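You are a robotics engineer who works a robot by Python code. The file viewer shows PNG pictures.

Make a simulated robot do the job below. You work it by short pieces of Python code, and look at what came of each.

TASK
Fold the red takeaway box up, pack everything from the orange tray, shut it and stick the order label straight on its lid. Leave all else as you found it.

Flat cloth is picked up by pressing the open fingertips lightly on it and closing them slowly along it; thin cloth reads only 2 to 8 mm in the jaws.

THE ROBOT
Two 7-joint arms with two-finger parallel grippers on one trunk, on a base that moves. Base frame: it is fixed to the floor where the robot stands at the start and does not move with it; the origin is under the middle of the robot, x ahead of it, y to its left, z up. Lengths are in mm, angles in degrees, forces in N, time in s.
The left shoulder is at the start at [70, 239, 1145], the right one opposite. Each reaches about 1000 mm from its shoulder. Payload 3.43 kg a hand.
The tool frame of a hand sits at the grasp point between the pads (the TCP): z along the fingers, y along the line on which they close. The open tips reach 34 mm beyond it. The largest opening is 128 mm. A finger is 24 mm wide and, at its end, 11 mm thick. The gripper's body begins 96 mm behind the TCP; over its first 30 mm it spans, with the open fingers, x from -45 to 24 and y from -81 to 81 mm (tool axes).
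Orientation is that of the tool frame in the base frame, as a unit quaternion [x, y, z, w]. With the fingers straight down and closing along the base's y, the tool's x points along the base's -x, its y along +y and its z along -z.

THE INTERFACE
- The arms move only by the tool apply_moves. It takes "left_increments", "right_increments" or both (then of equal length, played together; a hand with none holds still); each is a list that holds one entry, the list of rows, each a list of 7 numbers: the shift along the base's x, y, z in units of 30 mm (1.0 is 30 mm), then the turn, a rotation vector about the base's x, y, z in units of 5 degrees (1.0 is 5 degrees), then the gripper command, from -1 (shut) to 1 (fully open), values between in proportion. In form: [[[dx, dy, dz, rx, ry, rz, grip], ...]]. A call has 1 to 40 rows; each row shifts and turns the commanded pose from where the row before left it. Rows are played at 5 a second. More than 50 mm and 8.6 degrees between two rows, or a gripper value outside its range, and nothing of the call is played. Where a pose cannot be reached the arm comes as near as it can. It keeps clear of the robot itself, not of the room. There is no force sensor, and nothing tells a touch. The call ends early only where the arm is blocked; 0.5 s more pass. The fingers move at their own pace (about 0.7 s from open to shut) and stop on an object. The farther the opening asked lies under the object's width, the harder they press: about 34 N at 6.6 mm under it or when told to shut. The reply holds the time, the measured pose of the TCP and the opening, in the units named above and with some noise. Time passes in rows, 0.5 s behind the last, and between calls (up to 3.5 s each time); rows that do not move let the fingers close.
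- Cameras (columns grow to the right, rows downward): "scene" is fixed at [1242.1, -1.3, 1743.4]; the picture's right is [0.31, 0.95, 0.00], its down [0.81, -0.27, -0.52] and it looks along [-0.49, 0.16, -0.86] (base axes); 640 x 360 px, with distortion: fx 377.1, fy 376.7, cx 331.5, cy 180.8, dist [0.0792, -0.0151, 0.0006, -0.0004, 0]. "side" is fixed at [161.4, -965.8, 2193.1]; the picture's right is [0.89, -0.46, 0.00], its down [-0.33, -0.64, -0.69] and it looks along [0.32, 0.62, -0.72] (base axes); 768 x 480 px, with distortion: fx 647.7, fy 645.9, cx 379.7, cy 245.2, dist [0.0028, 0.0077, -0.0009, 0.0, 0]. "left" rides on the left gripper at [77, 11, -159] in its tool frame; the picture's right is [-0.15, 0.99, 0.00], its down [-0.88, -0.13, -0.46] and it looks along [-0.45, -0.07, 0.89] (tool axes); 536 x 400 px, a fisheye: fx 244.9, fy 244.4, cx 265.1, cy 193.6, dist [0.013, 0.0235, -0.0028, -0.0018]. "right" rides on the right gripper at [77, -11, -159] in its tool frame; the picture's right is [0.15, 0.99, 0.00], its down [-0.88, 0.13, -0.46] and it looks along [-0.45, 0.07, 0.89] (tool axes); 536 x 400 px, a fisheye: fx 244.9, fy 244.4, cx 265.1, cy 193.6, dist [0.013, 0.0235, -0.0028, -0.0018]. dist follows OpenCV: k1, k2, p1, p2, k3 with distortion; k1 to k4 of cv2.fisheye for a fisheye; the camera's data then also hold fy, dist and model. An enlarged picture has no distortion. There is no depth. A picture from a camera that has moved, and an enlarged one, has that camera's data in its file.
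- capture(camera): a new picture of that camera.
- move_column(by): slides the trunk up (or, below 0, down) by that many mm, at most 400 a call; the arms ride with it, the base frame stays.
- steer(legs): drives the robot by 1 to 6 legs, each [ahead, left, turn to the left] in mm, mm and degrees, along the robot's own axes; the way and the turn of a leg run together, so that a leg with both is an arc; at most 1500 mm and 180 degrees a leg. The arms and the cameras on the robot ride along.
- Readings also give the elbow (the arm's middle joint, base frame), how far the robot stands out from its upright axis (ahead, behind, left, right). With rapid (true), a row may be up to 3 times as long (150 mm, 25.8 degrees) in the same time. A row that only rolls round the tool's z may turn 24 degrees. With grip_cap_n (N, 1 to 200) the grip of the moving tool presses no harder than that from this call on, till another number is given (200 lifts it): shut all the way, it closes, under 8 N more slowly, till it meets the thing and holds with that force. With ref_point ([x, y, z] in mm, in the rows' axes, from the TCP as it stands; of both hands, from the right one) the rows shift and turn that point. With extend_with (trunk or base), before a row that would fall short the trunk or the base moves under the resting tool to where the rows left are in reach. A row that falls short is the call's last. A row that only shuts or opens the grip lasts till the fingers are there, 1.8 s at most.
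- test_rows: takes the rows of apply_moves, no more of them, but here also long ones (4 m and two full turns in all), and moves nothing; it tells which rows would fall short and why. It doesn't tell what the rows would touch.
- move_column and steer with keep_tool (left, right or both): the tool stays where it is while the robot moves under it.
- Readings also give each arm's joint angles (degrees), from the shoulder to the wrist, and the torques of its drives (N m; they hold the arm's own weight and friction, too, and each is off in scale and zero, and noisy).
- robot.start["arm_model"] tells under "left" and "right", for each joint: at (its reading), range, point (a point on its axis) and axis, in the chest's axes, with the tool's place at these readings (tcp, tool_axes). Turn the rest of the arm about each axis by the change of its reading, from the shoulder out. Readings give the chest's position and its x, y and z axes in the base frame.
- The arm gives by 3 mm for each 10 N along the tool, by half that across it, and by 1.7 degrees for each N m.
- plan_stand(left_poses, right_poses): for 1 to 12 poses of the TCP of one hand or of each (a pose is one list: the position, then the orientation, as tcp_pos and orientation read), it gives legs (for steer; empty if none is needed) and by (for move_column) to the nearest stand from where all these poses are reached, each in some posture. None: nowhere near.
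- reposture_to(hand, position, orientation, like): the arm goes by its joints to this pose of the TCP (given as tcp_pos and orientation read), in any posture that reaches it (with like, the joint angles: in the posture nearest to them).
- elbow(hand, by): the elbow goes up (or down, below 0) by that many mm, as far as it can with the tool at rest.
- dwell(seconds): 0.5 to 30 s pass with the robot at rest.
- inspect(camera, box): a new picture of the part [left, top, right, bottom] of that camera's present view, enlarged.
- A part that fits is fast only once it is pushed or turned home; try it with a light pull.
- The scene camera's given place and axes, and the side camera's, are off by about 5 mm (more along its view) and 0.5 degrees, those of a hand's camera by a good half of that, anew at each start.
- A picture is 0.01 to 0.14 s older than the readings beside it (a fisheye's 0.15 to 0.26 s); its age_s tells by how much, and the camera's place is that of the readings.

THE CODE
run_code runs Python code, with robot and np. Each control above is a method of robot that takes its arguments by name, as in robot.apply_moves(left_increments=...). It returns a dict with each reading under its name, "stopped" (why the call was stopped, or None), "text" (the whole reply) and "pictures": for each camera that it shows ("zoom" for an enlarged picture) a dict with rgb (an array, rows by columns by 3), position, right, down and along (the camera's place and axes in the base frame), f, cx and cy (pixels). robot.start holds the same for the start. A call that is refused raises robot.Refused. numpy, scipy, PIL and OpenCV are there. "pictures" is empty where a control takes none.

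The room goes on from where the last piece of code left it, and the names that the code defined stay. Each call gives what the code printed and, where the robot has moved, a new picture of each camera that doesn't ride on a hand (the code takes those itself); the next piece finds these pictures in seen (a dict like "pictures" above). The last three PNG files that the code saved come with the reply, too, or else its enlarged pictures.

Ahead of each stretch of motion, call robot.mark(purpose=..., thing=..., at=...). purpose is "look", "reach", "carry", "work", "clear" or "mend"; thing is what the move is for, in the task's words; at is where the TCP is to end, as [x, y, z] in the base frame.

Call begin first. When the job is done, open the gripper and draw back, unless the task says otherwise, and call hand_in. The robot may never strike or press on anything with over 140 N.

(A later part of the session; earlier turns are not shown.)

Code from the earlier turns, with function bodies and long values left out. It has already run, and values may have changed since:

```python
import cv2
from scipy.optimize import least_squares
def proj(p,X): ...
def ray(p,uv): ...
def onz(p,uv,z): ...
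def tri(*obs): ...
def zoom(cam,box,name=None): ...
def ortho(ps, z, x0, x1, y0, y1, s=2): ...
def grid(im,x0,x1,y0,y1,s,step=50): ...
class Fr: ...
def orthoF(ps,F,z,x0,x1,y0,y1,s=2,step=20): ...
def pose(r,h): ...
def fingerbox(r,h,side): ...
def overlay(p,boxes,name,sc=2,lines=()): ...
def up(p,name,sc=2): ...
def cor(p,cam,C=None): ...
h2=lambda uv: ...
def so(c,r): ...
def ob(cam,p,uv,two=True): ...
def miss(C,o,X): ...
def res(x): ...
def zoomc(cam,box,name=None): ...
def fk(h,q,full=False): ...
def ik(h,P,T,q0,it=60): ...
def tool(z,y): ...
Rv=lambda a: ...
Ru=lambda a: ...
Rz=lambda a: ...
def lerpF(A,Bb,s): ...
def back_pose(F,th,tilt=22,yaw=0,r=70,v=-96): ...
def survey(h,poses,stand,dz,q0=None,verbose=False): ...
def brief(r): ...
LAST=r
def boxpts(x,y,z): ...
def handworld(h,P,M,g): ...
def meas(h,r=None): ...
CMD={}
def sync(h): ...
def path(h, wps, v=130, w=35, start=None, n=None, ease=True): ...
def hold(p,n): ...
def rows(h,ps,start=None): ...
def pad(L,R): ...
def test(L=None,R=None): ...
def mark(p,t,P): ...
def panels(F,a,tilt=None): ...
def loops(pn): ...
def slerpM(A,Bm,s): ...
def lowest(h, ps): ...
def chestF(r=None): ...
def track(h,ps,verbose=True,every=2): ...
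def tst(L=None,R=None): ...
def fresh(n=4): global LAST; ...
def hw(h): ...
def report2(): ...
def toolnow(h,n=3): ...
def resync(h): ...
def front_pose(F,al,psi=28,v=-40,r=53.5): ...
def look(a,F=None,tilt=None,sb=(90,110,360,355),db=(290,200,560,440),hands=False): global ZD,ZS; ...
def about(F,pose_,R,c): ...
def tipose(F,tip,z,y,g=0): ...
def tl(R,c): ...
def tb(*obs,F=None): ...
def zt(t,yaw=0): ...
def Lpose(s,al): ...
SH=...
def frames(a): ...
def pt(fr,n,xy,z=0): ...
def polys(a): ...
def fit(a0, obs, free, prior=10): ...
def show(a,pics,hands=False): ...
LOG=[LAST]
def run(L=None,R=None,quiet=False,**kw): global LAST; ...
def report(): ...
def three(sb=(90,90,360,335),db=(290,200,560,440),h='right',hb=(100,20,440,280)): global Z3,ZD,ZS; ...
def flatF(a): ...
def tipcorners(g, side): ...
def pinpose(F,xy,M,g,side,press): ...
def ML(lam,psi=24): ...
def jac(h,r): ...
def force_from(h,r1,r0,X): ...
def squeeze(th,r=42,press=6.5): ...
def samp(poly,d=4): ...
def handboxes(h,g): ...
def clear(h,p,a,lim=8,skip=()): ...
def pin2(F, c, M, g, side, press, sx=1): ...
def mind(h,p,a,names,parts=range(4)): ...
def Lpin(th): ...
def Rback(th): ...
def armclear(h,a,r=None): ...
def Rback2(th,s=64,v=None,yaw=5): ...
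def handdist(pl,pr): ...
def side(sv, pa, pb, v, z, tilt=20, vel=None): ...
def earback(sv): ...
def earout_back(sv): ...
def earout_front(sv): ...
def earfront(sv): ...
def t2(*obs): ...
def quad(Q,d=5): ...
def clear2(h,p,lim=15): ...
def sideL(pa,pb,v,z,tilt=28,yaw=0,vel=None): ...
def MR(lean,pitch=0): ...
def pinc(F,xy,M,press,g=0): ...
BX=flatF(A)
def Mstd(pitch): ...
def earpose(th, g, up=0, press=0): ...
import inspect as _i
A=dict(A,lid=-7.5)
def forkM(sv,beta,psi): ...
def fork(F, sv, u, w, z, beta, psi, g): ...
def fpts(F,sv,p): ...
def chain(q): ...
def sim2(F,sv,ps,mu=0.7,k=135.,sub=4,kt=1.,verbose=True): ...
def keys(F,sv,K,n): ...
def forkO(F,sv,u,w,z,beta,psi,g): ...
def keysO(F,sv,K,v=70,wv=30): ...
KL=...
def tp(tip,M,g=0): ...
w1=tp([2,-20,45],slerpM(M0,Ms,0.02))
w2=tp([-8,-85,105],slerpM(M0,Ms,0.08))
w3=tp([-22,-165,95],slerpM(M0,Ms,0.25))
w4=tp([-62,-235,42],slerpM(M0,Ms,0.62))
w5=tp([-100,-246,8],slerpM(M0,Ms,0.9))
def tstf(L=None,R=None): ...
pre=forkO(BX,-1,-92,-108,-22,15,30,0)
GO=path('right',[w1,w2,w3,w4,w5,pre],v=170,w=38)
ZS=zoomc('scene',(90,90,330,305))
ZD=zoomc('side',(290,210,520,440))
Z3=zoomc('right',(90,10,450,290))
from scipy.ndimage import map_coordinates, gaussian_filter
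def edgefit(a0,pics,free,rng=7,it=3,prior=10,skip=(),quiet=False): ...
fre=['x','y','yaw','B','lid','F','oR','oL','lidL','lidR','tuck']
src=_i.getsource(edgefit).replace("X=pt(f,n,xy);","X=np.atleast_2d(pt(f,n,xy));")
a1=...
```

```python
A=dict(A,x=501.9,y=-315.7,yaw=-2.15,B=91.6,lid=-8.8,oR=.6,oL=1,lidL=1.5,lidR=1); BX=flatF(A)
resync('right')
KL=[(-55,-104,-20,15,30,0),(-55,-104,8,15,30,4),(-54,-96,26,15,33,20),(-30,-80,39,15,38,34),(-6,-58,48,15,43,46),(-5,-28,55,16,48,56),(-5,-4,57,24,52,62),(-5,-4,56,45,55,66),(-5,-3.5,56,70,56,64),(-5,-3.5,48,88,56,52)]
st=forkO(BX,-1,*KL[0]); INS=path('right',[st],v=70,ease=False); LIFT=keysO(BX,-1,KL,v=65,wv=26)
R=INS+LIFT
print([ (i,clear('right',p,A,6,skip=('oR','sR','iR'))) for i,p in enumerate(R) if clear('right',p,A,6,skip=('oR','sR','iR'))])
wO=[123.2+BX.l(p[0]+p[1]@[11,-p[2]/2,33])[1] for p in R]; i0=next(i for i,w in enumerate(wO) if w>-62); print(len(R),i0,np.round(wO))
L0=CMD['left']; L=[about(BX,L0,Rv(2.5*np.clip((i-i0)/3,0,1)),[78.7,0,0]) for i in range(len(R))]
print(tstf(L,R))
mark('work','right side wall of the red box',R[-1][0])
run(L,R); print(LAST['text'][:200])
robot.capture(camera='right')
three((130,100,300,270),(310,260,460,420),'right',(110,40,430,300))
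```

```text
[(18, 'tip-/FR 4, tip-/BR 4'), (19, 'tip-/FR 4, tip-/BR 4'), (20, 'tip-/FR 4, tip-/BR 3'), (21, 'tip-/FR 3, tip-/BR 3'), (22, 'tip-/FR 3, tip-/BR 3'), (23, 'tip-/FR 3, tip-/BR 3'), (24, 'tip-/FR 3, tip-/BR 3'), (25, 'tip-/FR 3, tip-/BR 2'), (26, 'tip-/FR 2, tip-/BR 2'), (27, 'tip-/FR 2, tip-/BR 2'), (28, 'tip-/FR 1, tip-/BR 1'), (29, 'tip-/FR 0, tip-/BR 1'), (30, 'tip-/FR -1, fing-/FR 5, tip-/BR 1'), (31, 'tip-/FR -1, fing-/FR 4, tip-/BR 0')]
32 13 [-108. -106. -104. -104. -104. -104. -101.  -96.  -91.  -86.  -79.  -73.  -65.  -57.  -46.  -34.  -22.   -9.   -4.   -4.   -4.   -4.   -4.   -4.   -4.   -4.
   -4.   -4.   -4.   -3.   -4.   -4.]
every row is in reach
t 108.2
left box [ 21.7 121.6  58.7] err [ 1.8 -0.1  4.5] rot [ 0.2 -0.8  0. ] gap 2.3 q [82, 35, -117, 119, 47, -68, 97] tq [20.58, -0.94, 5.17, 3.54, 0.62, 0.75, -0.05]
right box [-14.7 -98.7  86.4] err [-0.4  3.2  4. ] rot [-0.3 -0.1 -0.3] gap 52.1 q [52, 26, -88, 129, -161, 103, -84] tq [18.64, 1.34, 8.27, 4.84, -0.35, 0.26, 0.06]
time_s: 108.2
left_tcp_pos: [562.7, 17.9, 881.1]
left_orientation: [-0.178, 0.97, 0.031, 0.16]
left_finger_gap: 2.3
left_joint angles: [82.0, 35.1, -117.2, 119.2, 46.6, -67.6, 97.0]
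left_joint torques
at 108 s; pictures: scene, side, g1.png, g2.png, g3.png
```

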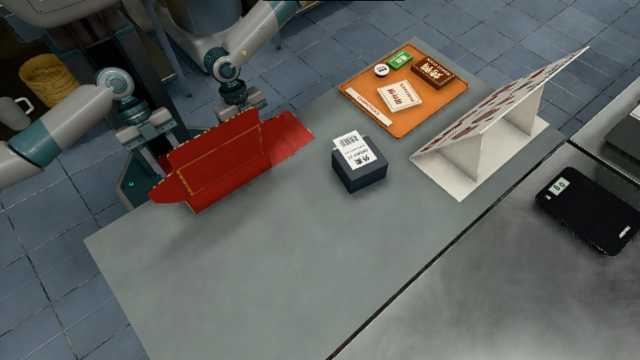

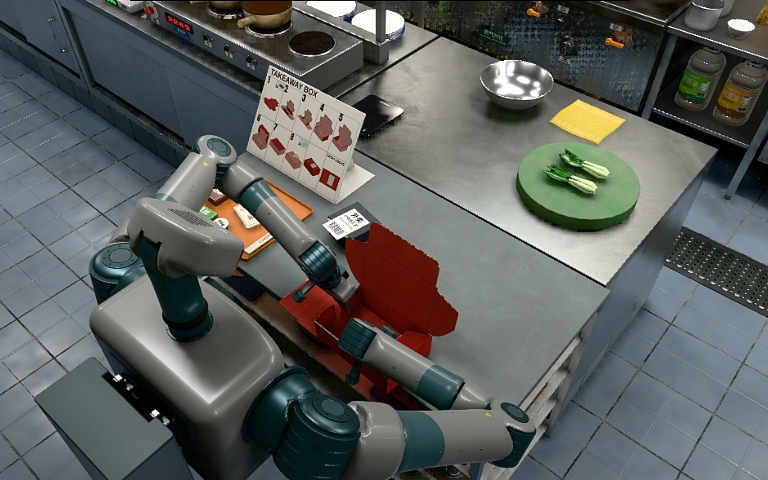

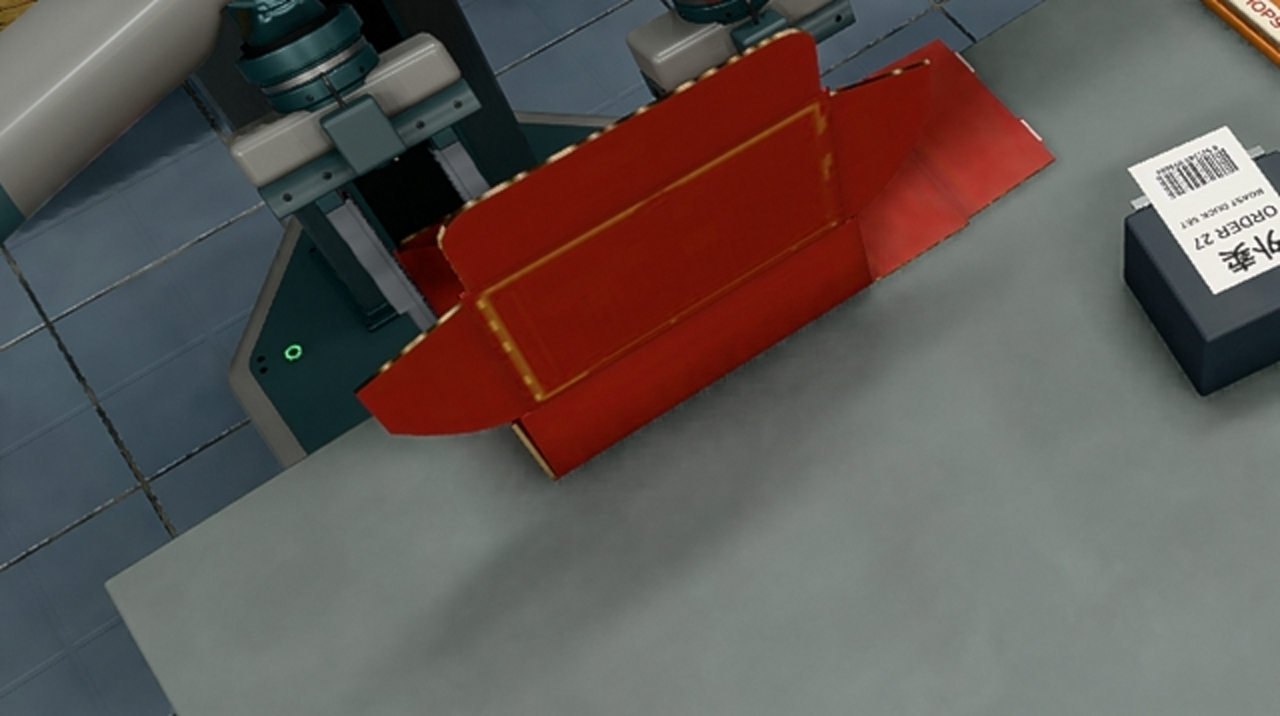

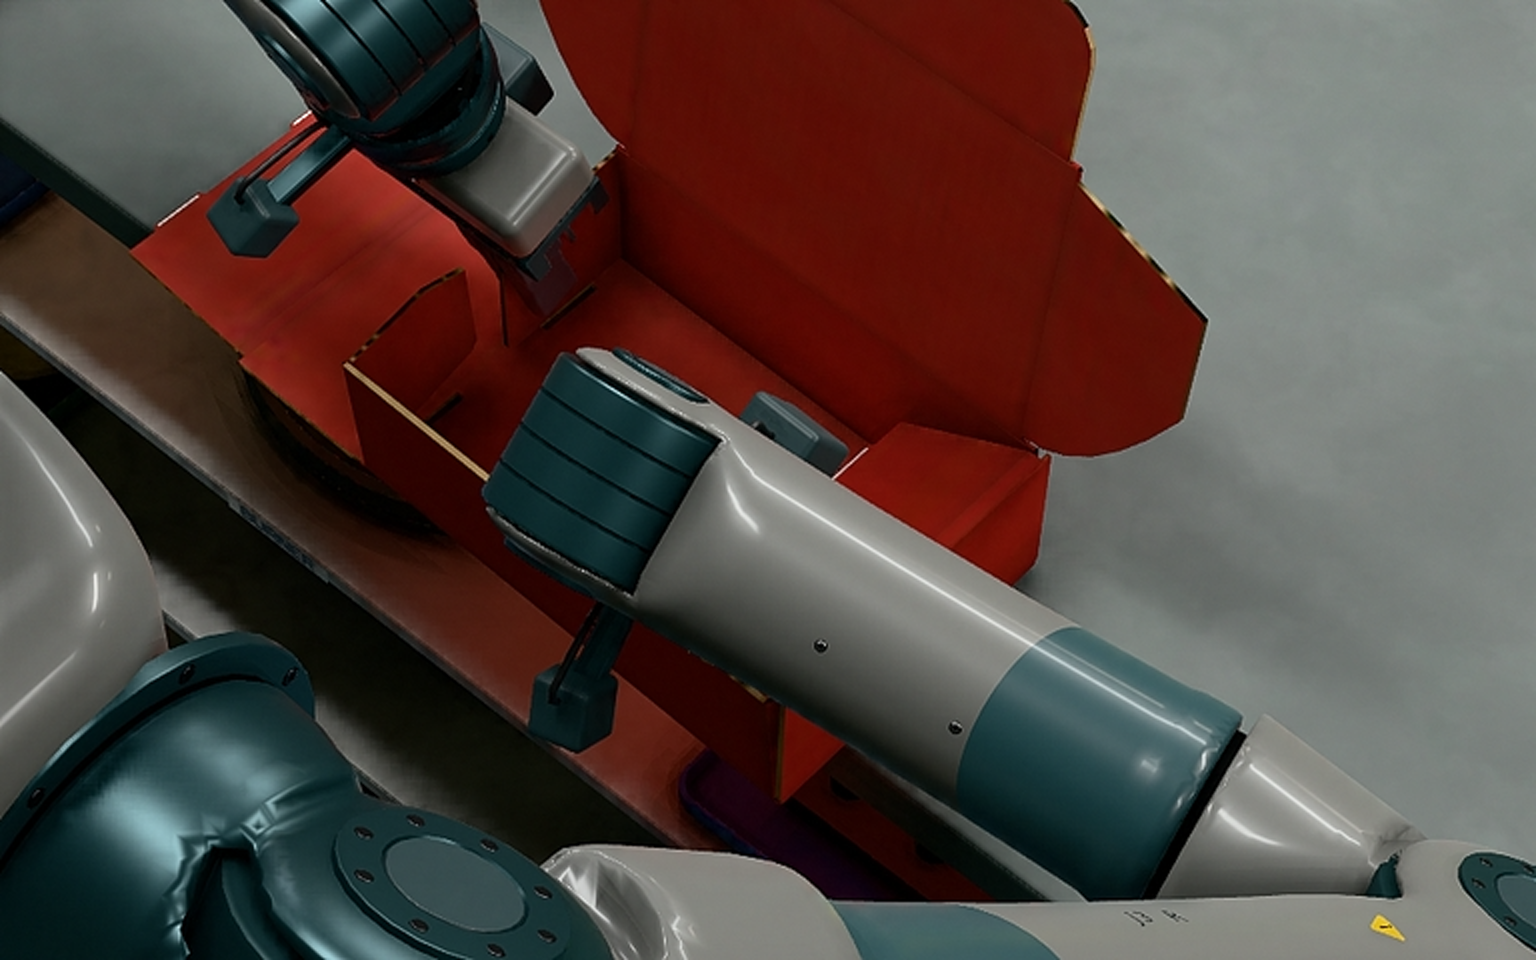

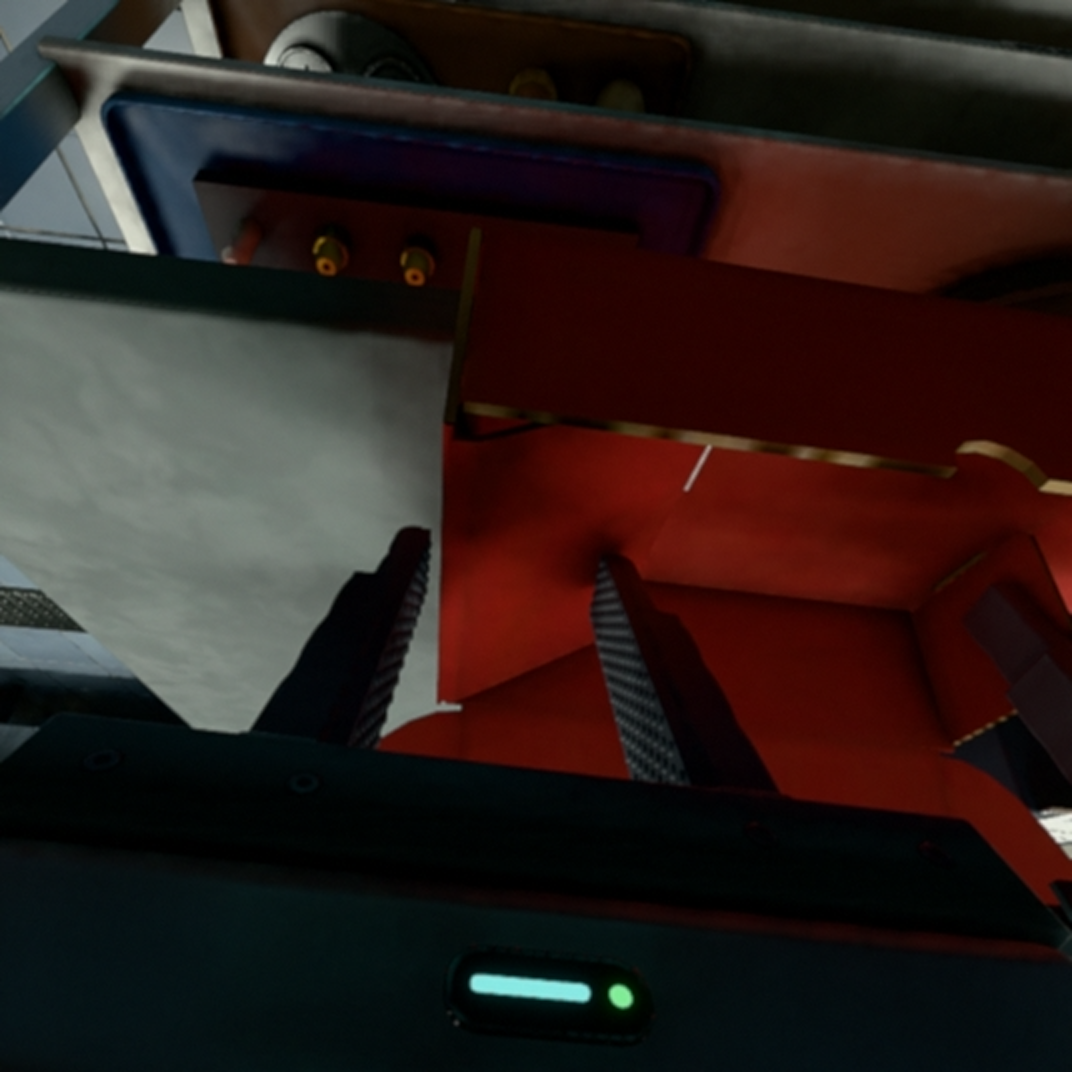

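```python
a=dict(A,oR=90,sR=60,iR=60,B=89.5,FR=90,BR=90)
a=edgefit(a,[ZS,ZD],['x','y','yaw','B','lid','oL','lidL','lidR','tuck','roll','pitch','z'],rng=12,skip=('F','FR','iR','sR'))
obs=[(Z3,'oR',(-80.3,0,0),(476,231)),(Z3,'oR',(-80.3,78,0),(449,424)),(Z3,'oR',(80.3,78,-1.4),(440,703)),(Z3,'iR',(76.3,0,-1.4),(461,708)),(Z3,'iR',(-27.5,77.7,-1),(687,490)),(Z3,'F',(78.2,-120.3,0),(464,408)),
(ZD,'iR',(73,76.2,-1.4),(908,424)),(ZD,'oR',(80.3,78,-1.4),(1050,457)),(ZD,'oR',(80.3,0,-1.4),(1034,568)),(ZD,'oR',(-80.3,78,0),(780,703)),(ZD,'oR',(-80.3,0,0),(779,800)),(ZD,'F',(78.2,120.3,0),(347,365)),(ZD,'bot',(77.3,118.9,1.4),(623,260)),
(ZS,'oR',(80.3,0,0),(556,479)),(ZS,'oR',(80.3,78,0),(514,425)),(ZS,'oL',(80.3,0,0),(877,280))]
a=fit(a,obs,['x','y','yaw','roll','pitch','z','oR','sR','iR','F'])
report2(); print(LAST['chest position'],LAST['robot x, y, heading'],LOG[-2]['chest position'],LOG[-3]['chest position'])
Pr,Mr,gr=toolnow('right'); Fb=flatF(a); print('pads in box frame',Fb.l(Pr+Mr@[11,-gr/2,33]),Fb.l(Pr+Mr@[11,gr/2,33]))
show(a,[ZS,ZD,Z3],hands=True)
```

```text
{'x': 504.3, 'y': -313.0, 'yaw': -2.3, 'B': 90.4, 'lid': -8.6, 'oL': 1.2, 'lidL': 2.5, 'lidR': 0.7, 'tuck': -1.6, 'roll': 0.2, 'pitch': 0.2, 'z': -0.6} n 342 median miss 0.39
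{'x': 503.9, 'y': -313.7, 'F': 85.5, 'B': 90.4, 'z': 0.0, 'roll': 0.5, 'pitch': 0.0, 'yaw': -2.3, 'lid': -8.6, 'oL': 1.2, 'oR': 90.3, 'BR': 90.0, 'lidR': 0.7, 'FL': 83.4, 'FR': 90.0, 'BL': 90.0, 'lidL': 2.5, 'sR': 70.1, 'iR': 52.9, 'tuck': -1.6}
miss [3.3 1.2 0.7 1.9 3.1 0.7 2.9 0.5 1.9 0.8 3.1 0.8 1.2 2.3 1.4 1.5]
left settled [ 20.3 121.3  58.9] err [ 0.4 -0.4  4.7] rot [ 0.  -0.9 -0.1]
right settled [-15.9 -99.2  85.4] err [-1.5  2.7  3. ] rot [-0.3 -0.  -0.3]
[128.1, -331.8, 1317.8] [121.3, -331.2, 22.5] [127.7, -333.3, 1318.7] [127.0, -332.3, 1319.9]
pads in box frame [  -8.2 -126.4   51.2] [ -8.  -74.3  52.7]
at 108 s; pictures: g1.png, g2.png, g3.png
```

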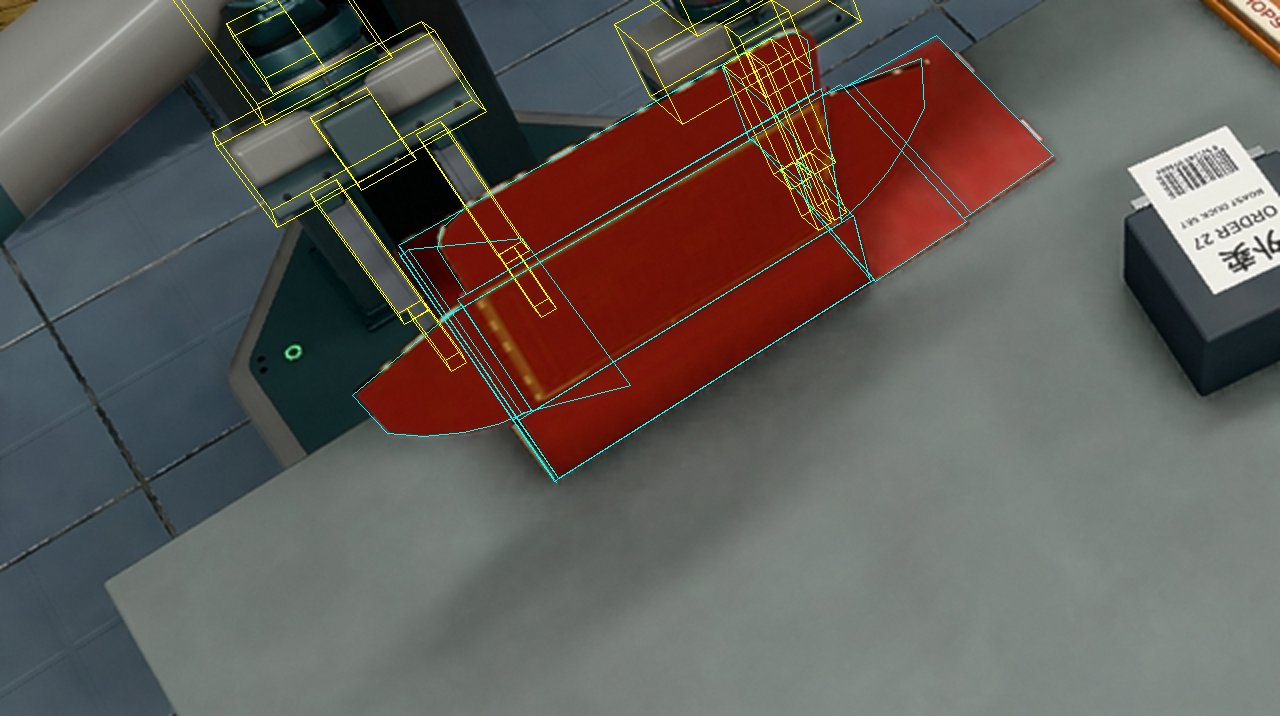

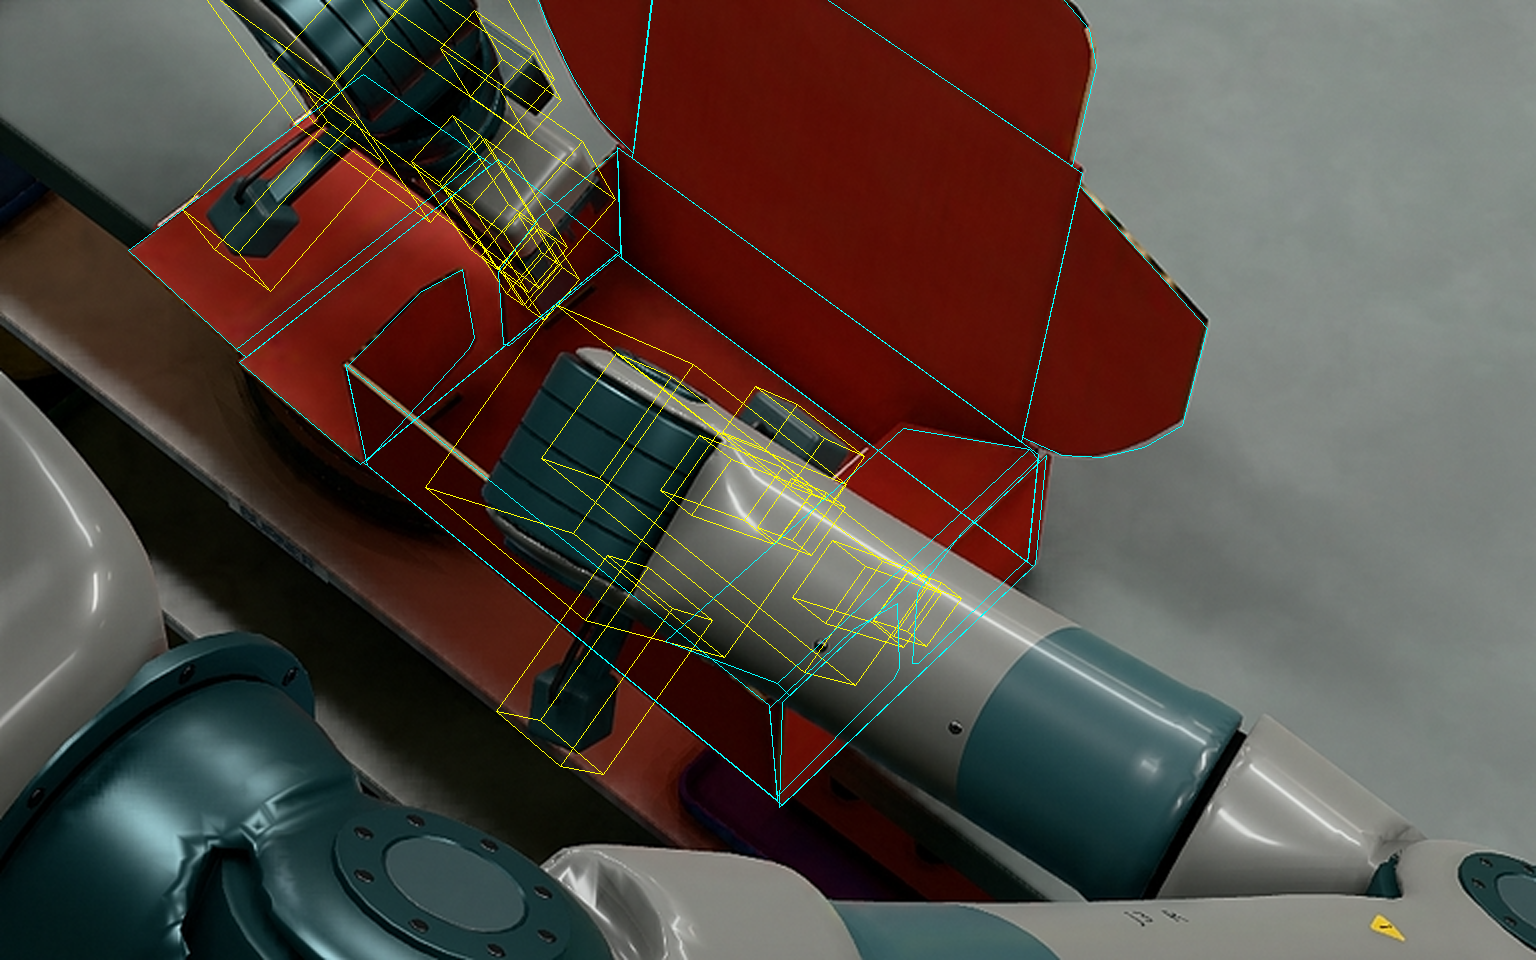

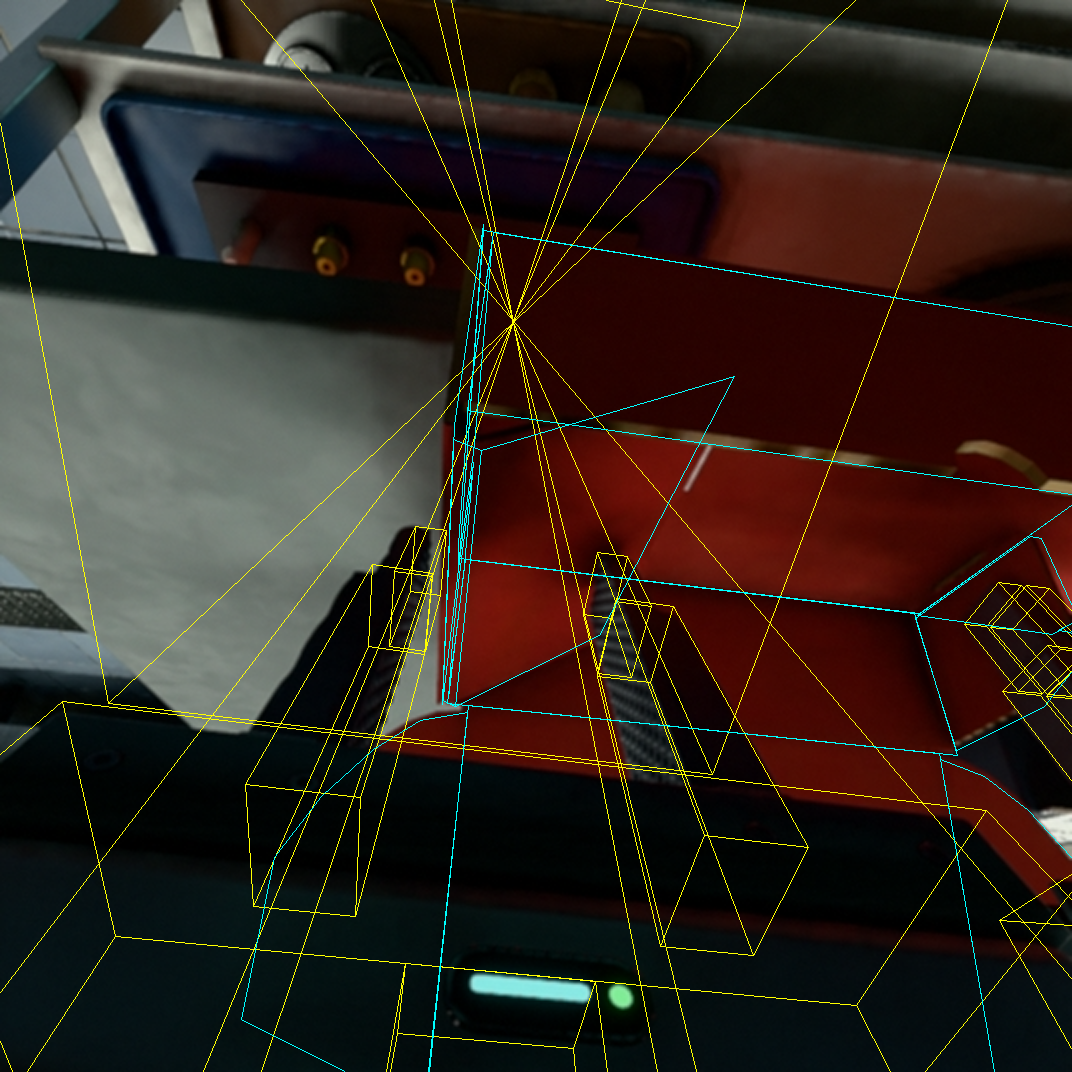

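```python
A=dict(a,roll=0,pitch=0,z=0); BX=flatF(A); resync('right'); CMD['right']=CMD['right'][:2]+(52,)
K2=[(-8,-3.2,51,88,56,52),(-8,-3,35,90,56,36),(-8,-2,24,90,56,16),(-8,-.4,20,90,56,8.5),(-8,.8,15,90,56,6)]
R=keysO(BX,-1,K2,v=45); R+=hold(R[-1],2)
print(len(R),[clear('right',p,dict(A,sR=90,iR=90),5,skip=('oR','sR','iR','FR','BR')) for p in R], BX.l(R[0][0])-BX.l(CMD['right'][0]))
mark('work','right inner wall of the red box',R[-1][0])
run(R=R); print([l for l in LAST['text'].split('\n') if not l.startswith(('left','right','time','chest','robot','stands','trunk'))])
robot.capture(camera='right')
three((130,100,300,270),(310,260,460,420),'right',(160,60,400,280))
Z4=zoomc('left',(0,60,300,330)); up(Z4,'g1.png')
```

```text
8 ['', '', '', '', '', '', '', ''] [ 0.1 -1.3 -4.5]
t 109.9
left box [ 18.  119.5  57.2] err [ 0.4 -0.2  3. ] rot [ 0.1 -0.9  0. ] gap 2.3 q [82, 35, -117, 119, 47, -67, 97] tq [20.23, -0.92, 5.16, 4.82, 1.28, 0.83, 0.02]
right box [ -17.9 -114.8   69.3] err [-0.6  4.6 20.8] rot [ 2.  -2.   0.2] gap 20.0 q [56, 28, -97, 128, -163, 98, -78] tq [-0.05, 10.56, -14.59, -7.29, 4.83, 0.51, -0.41]
[]
at 110 s; pictures: scene, side, g2.png, g3.png, g1.png
```

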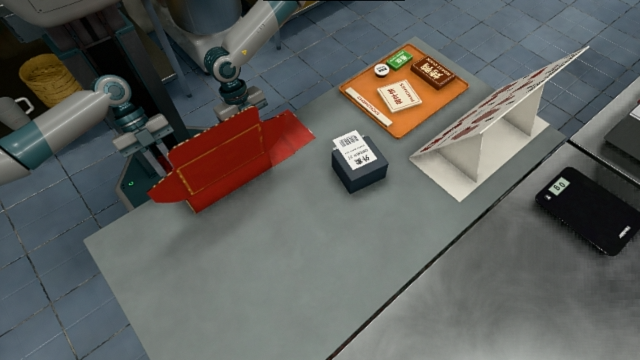

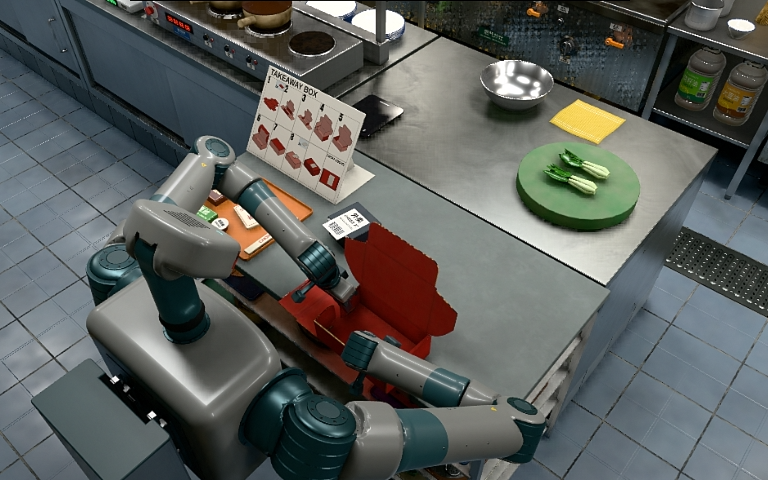

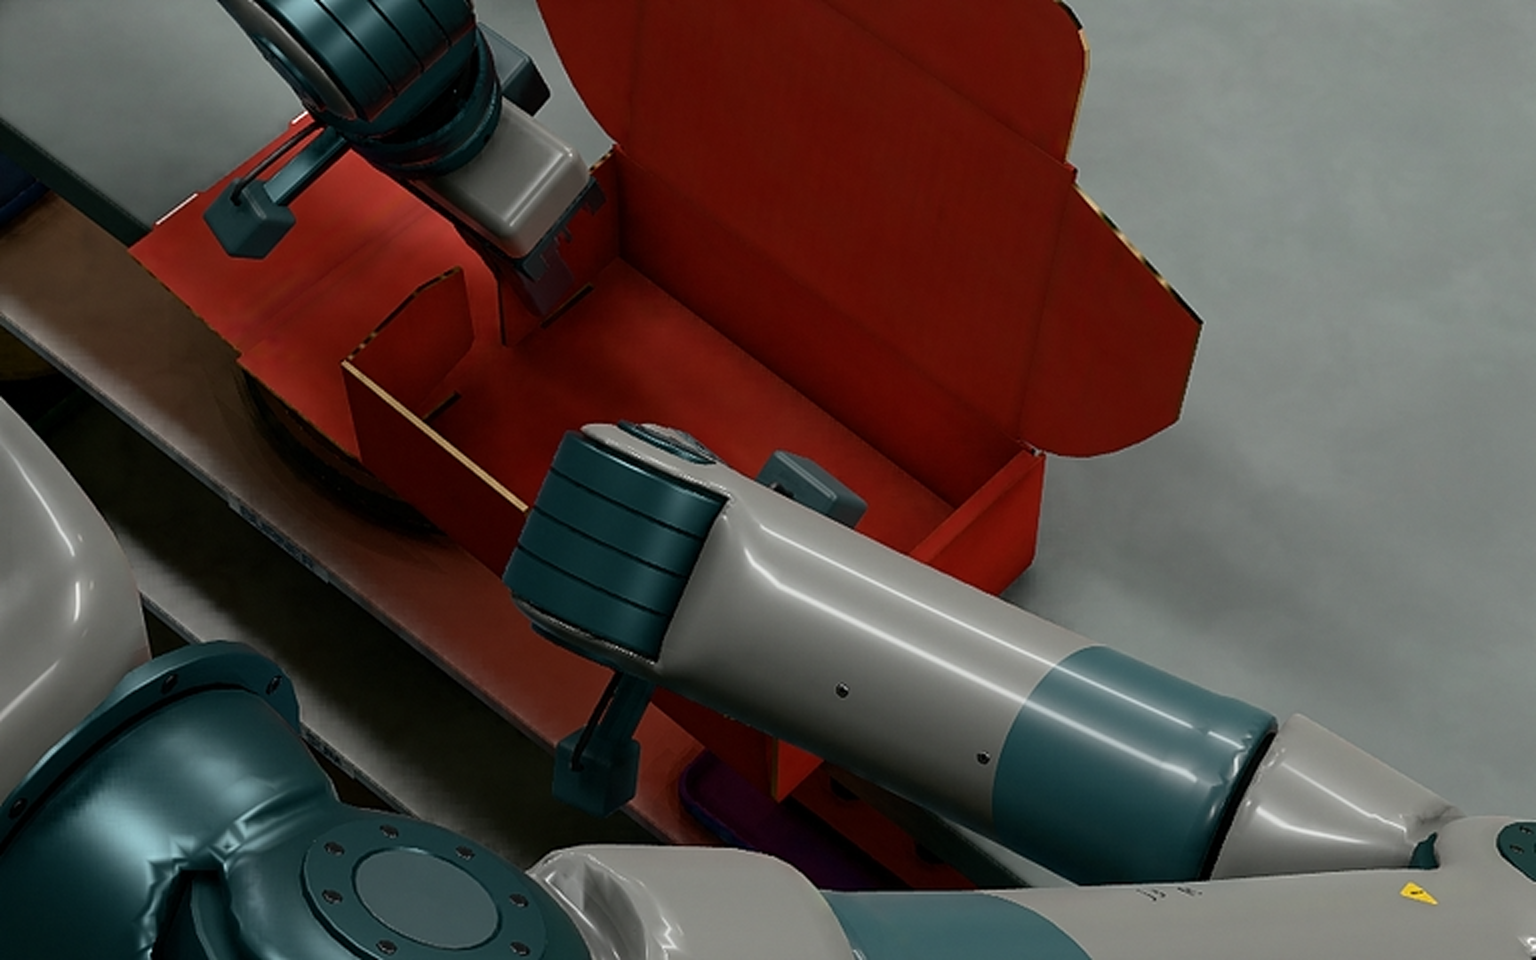

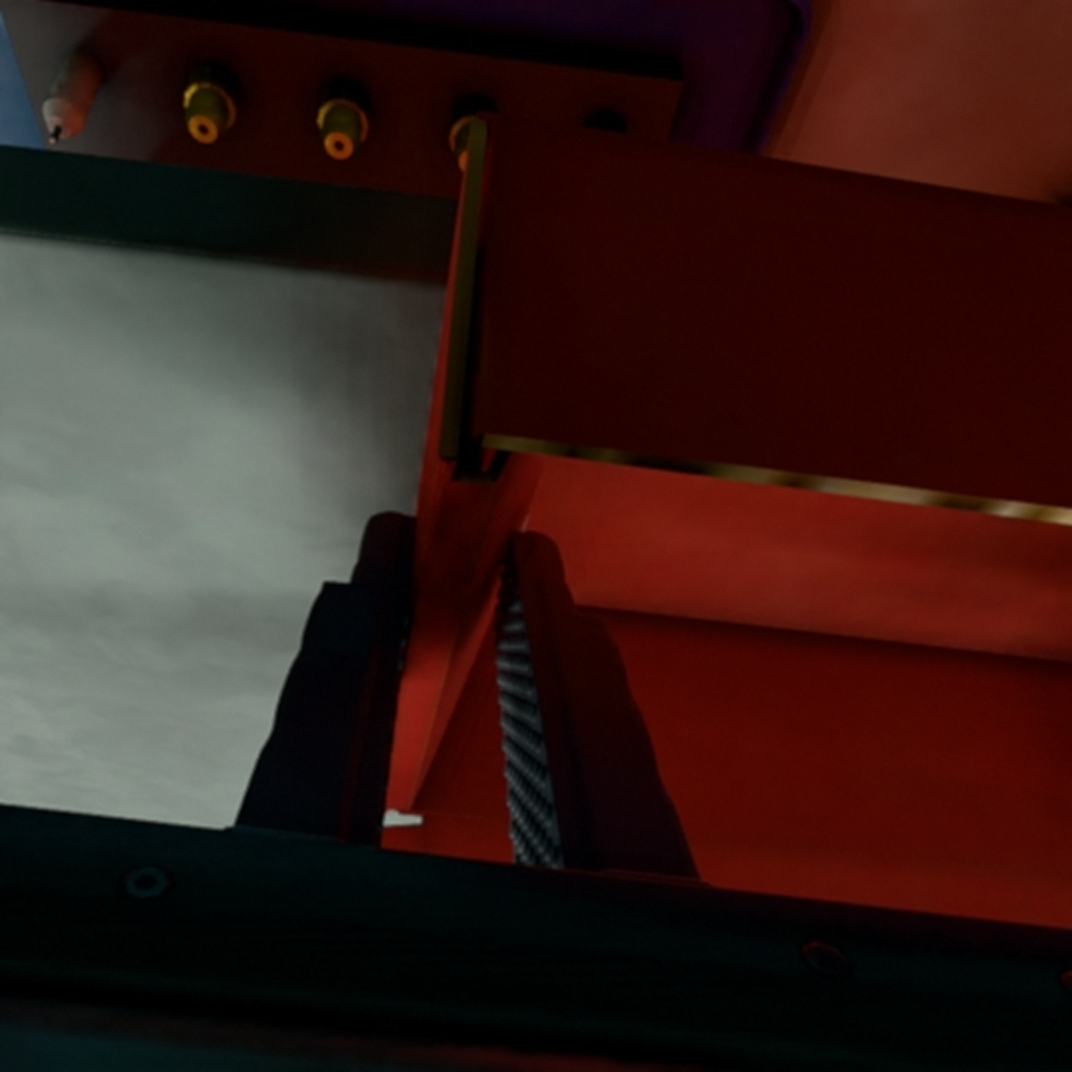

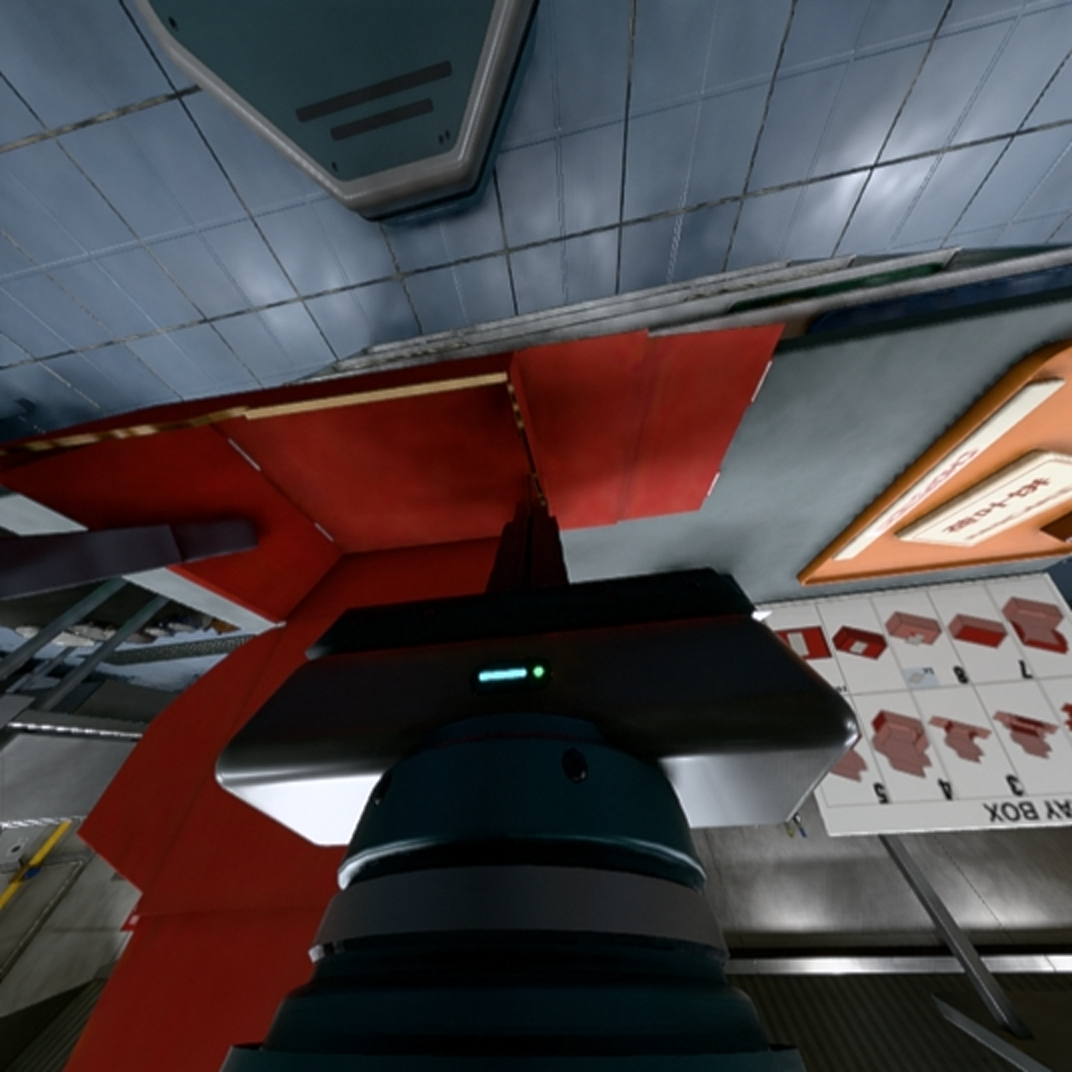

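```python
P,M,g=CMD['right']
r0=(P+[0,0,11],M,12); 
R=[r0,forkO(BX,-1,-8,-3,33,90,56,27),forkO(BX,-1,-8,-4,29,91,56,33),forkO(BX,-1,-8,-5,22,92,56,37),forkO(BX,-1,-8,-6,17,93,56,39),forkO(BX,-1,-8,-6,16,93,56,39)]
for f in np.linspace(0,1,6)[1:]: R.append(forkO(BX,-1,-8,-6+f*6.3,16+f*.5,93-3*f,56,39-33*f))
R+=hold(R[-1],1)
print([clear('right',p,dict(A,sR=90,iR=90),5,skip=('oR','sR','iR','FR','BR')) for p in R])
mark('mend','right inner wall of the red box',R[-1][0])
run(R=R); print([l for l in LAST['text'].split('\n') if not l.startswith(('left','right','time','chest','robot','stands','trunk'))])
robot.capture(camera='right')
three((130,100,300,270),(310,260,460,420),'right',(160,60,400,280))
Z4=zoomc('left',(40,130,240,300)); up(Z4,'g1.png')
```

```text
['', '', '', '', '', '', '', '', '', '', '', '']
t 113.0
left box [ 19.  119.2  57.2] err [ 1.4 -0.5  3. ] rot [ 0.2 -0.7 -0.1] gap 2.3 q [82, 35, -117, 119, 47, -68, 97] tq [20.9, -1.41, 5.5, 3.07, 0.55, 1.0, -0.13]
right box [ -18.5 -120.8   50.6] err [-1.1 -0.9  0.6] rot [-0.1  0.   0.3] gap 8.9 q [63, 26, -106, 126, -159, 95, -72] tq [20.4, -1.18, 10.94, 3.95, -0.67, -0.43, 0.3]
[]
at 113 s; pictures: scene, side, g2.png, g3.png, g1.png
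```

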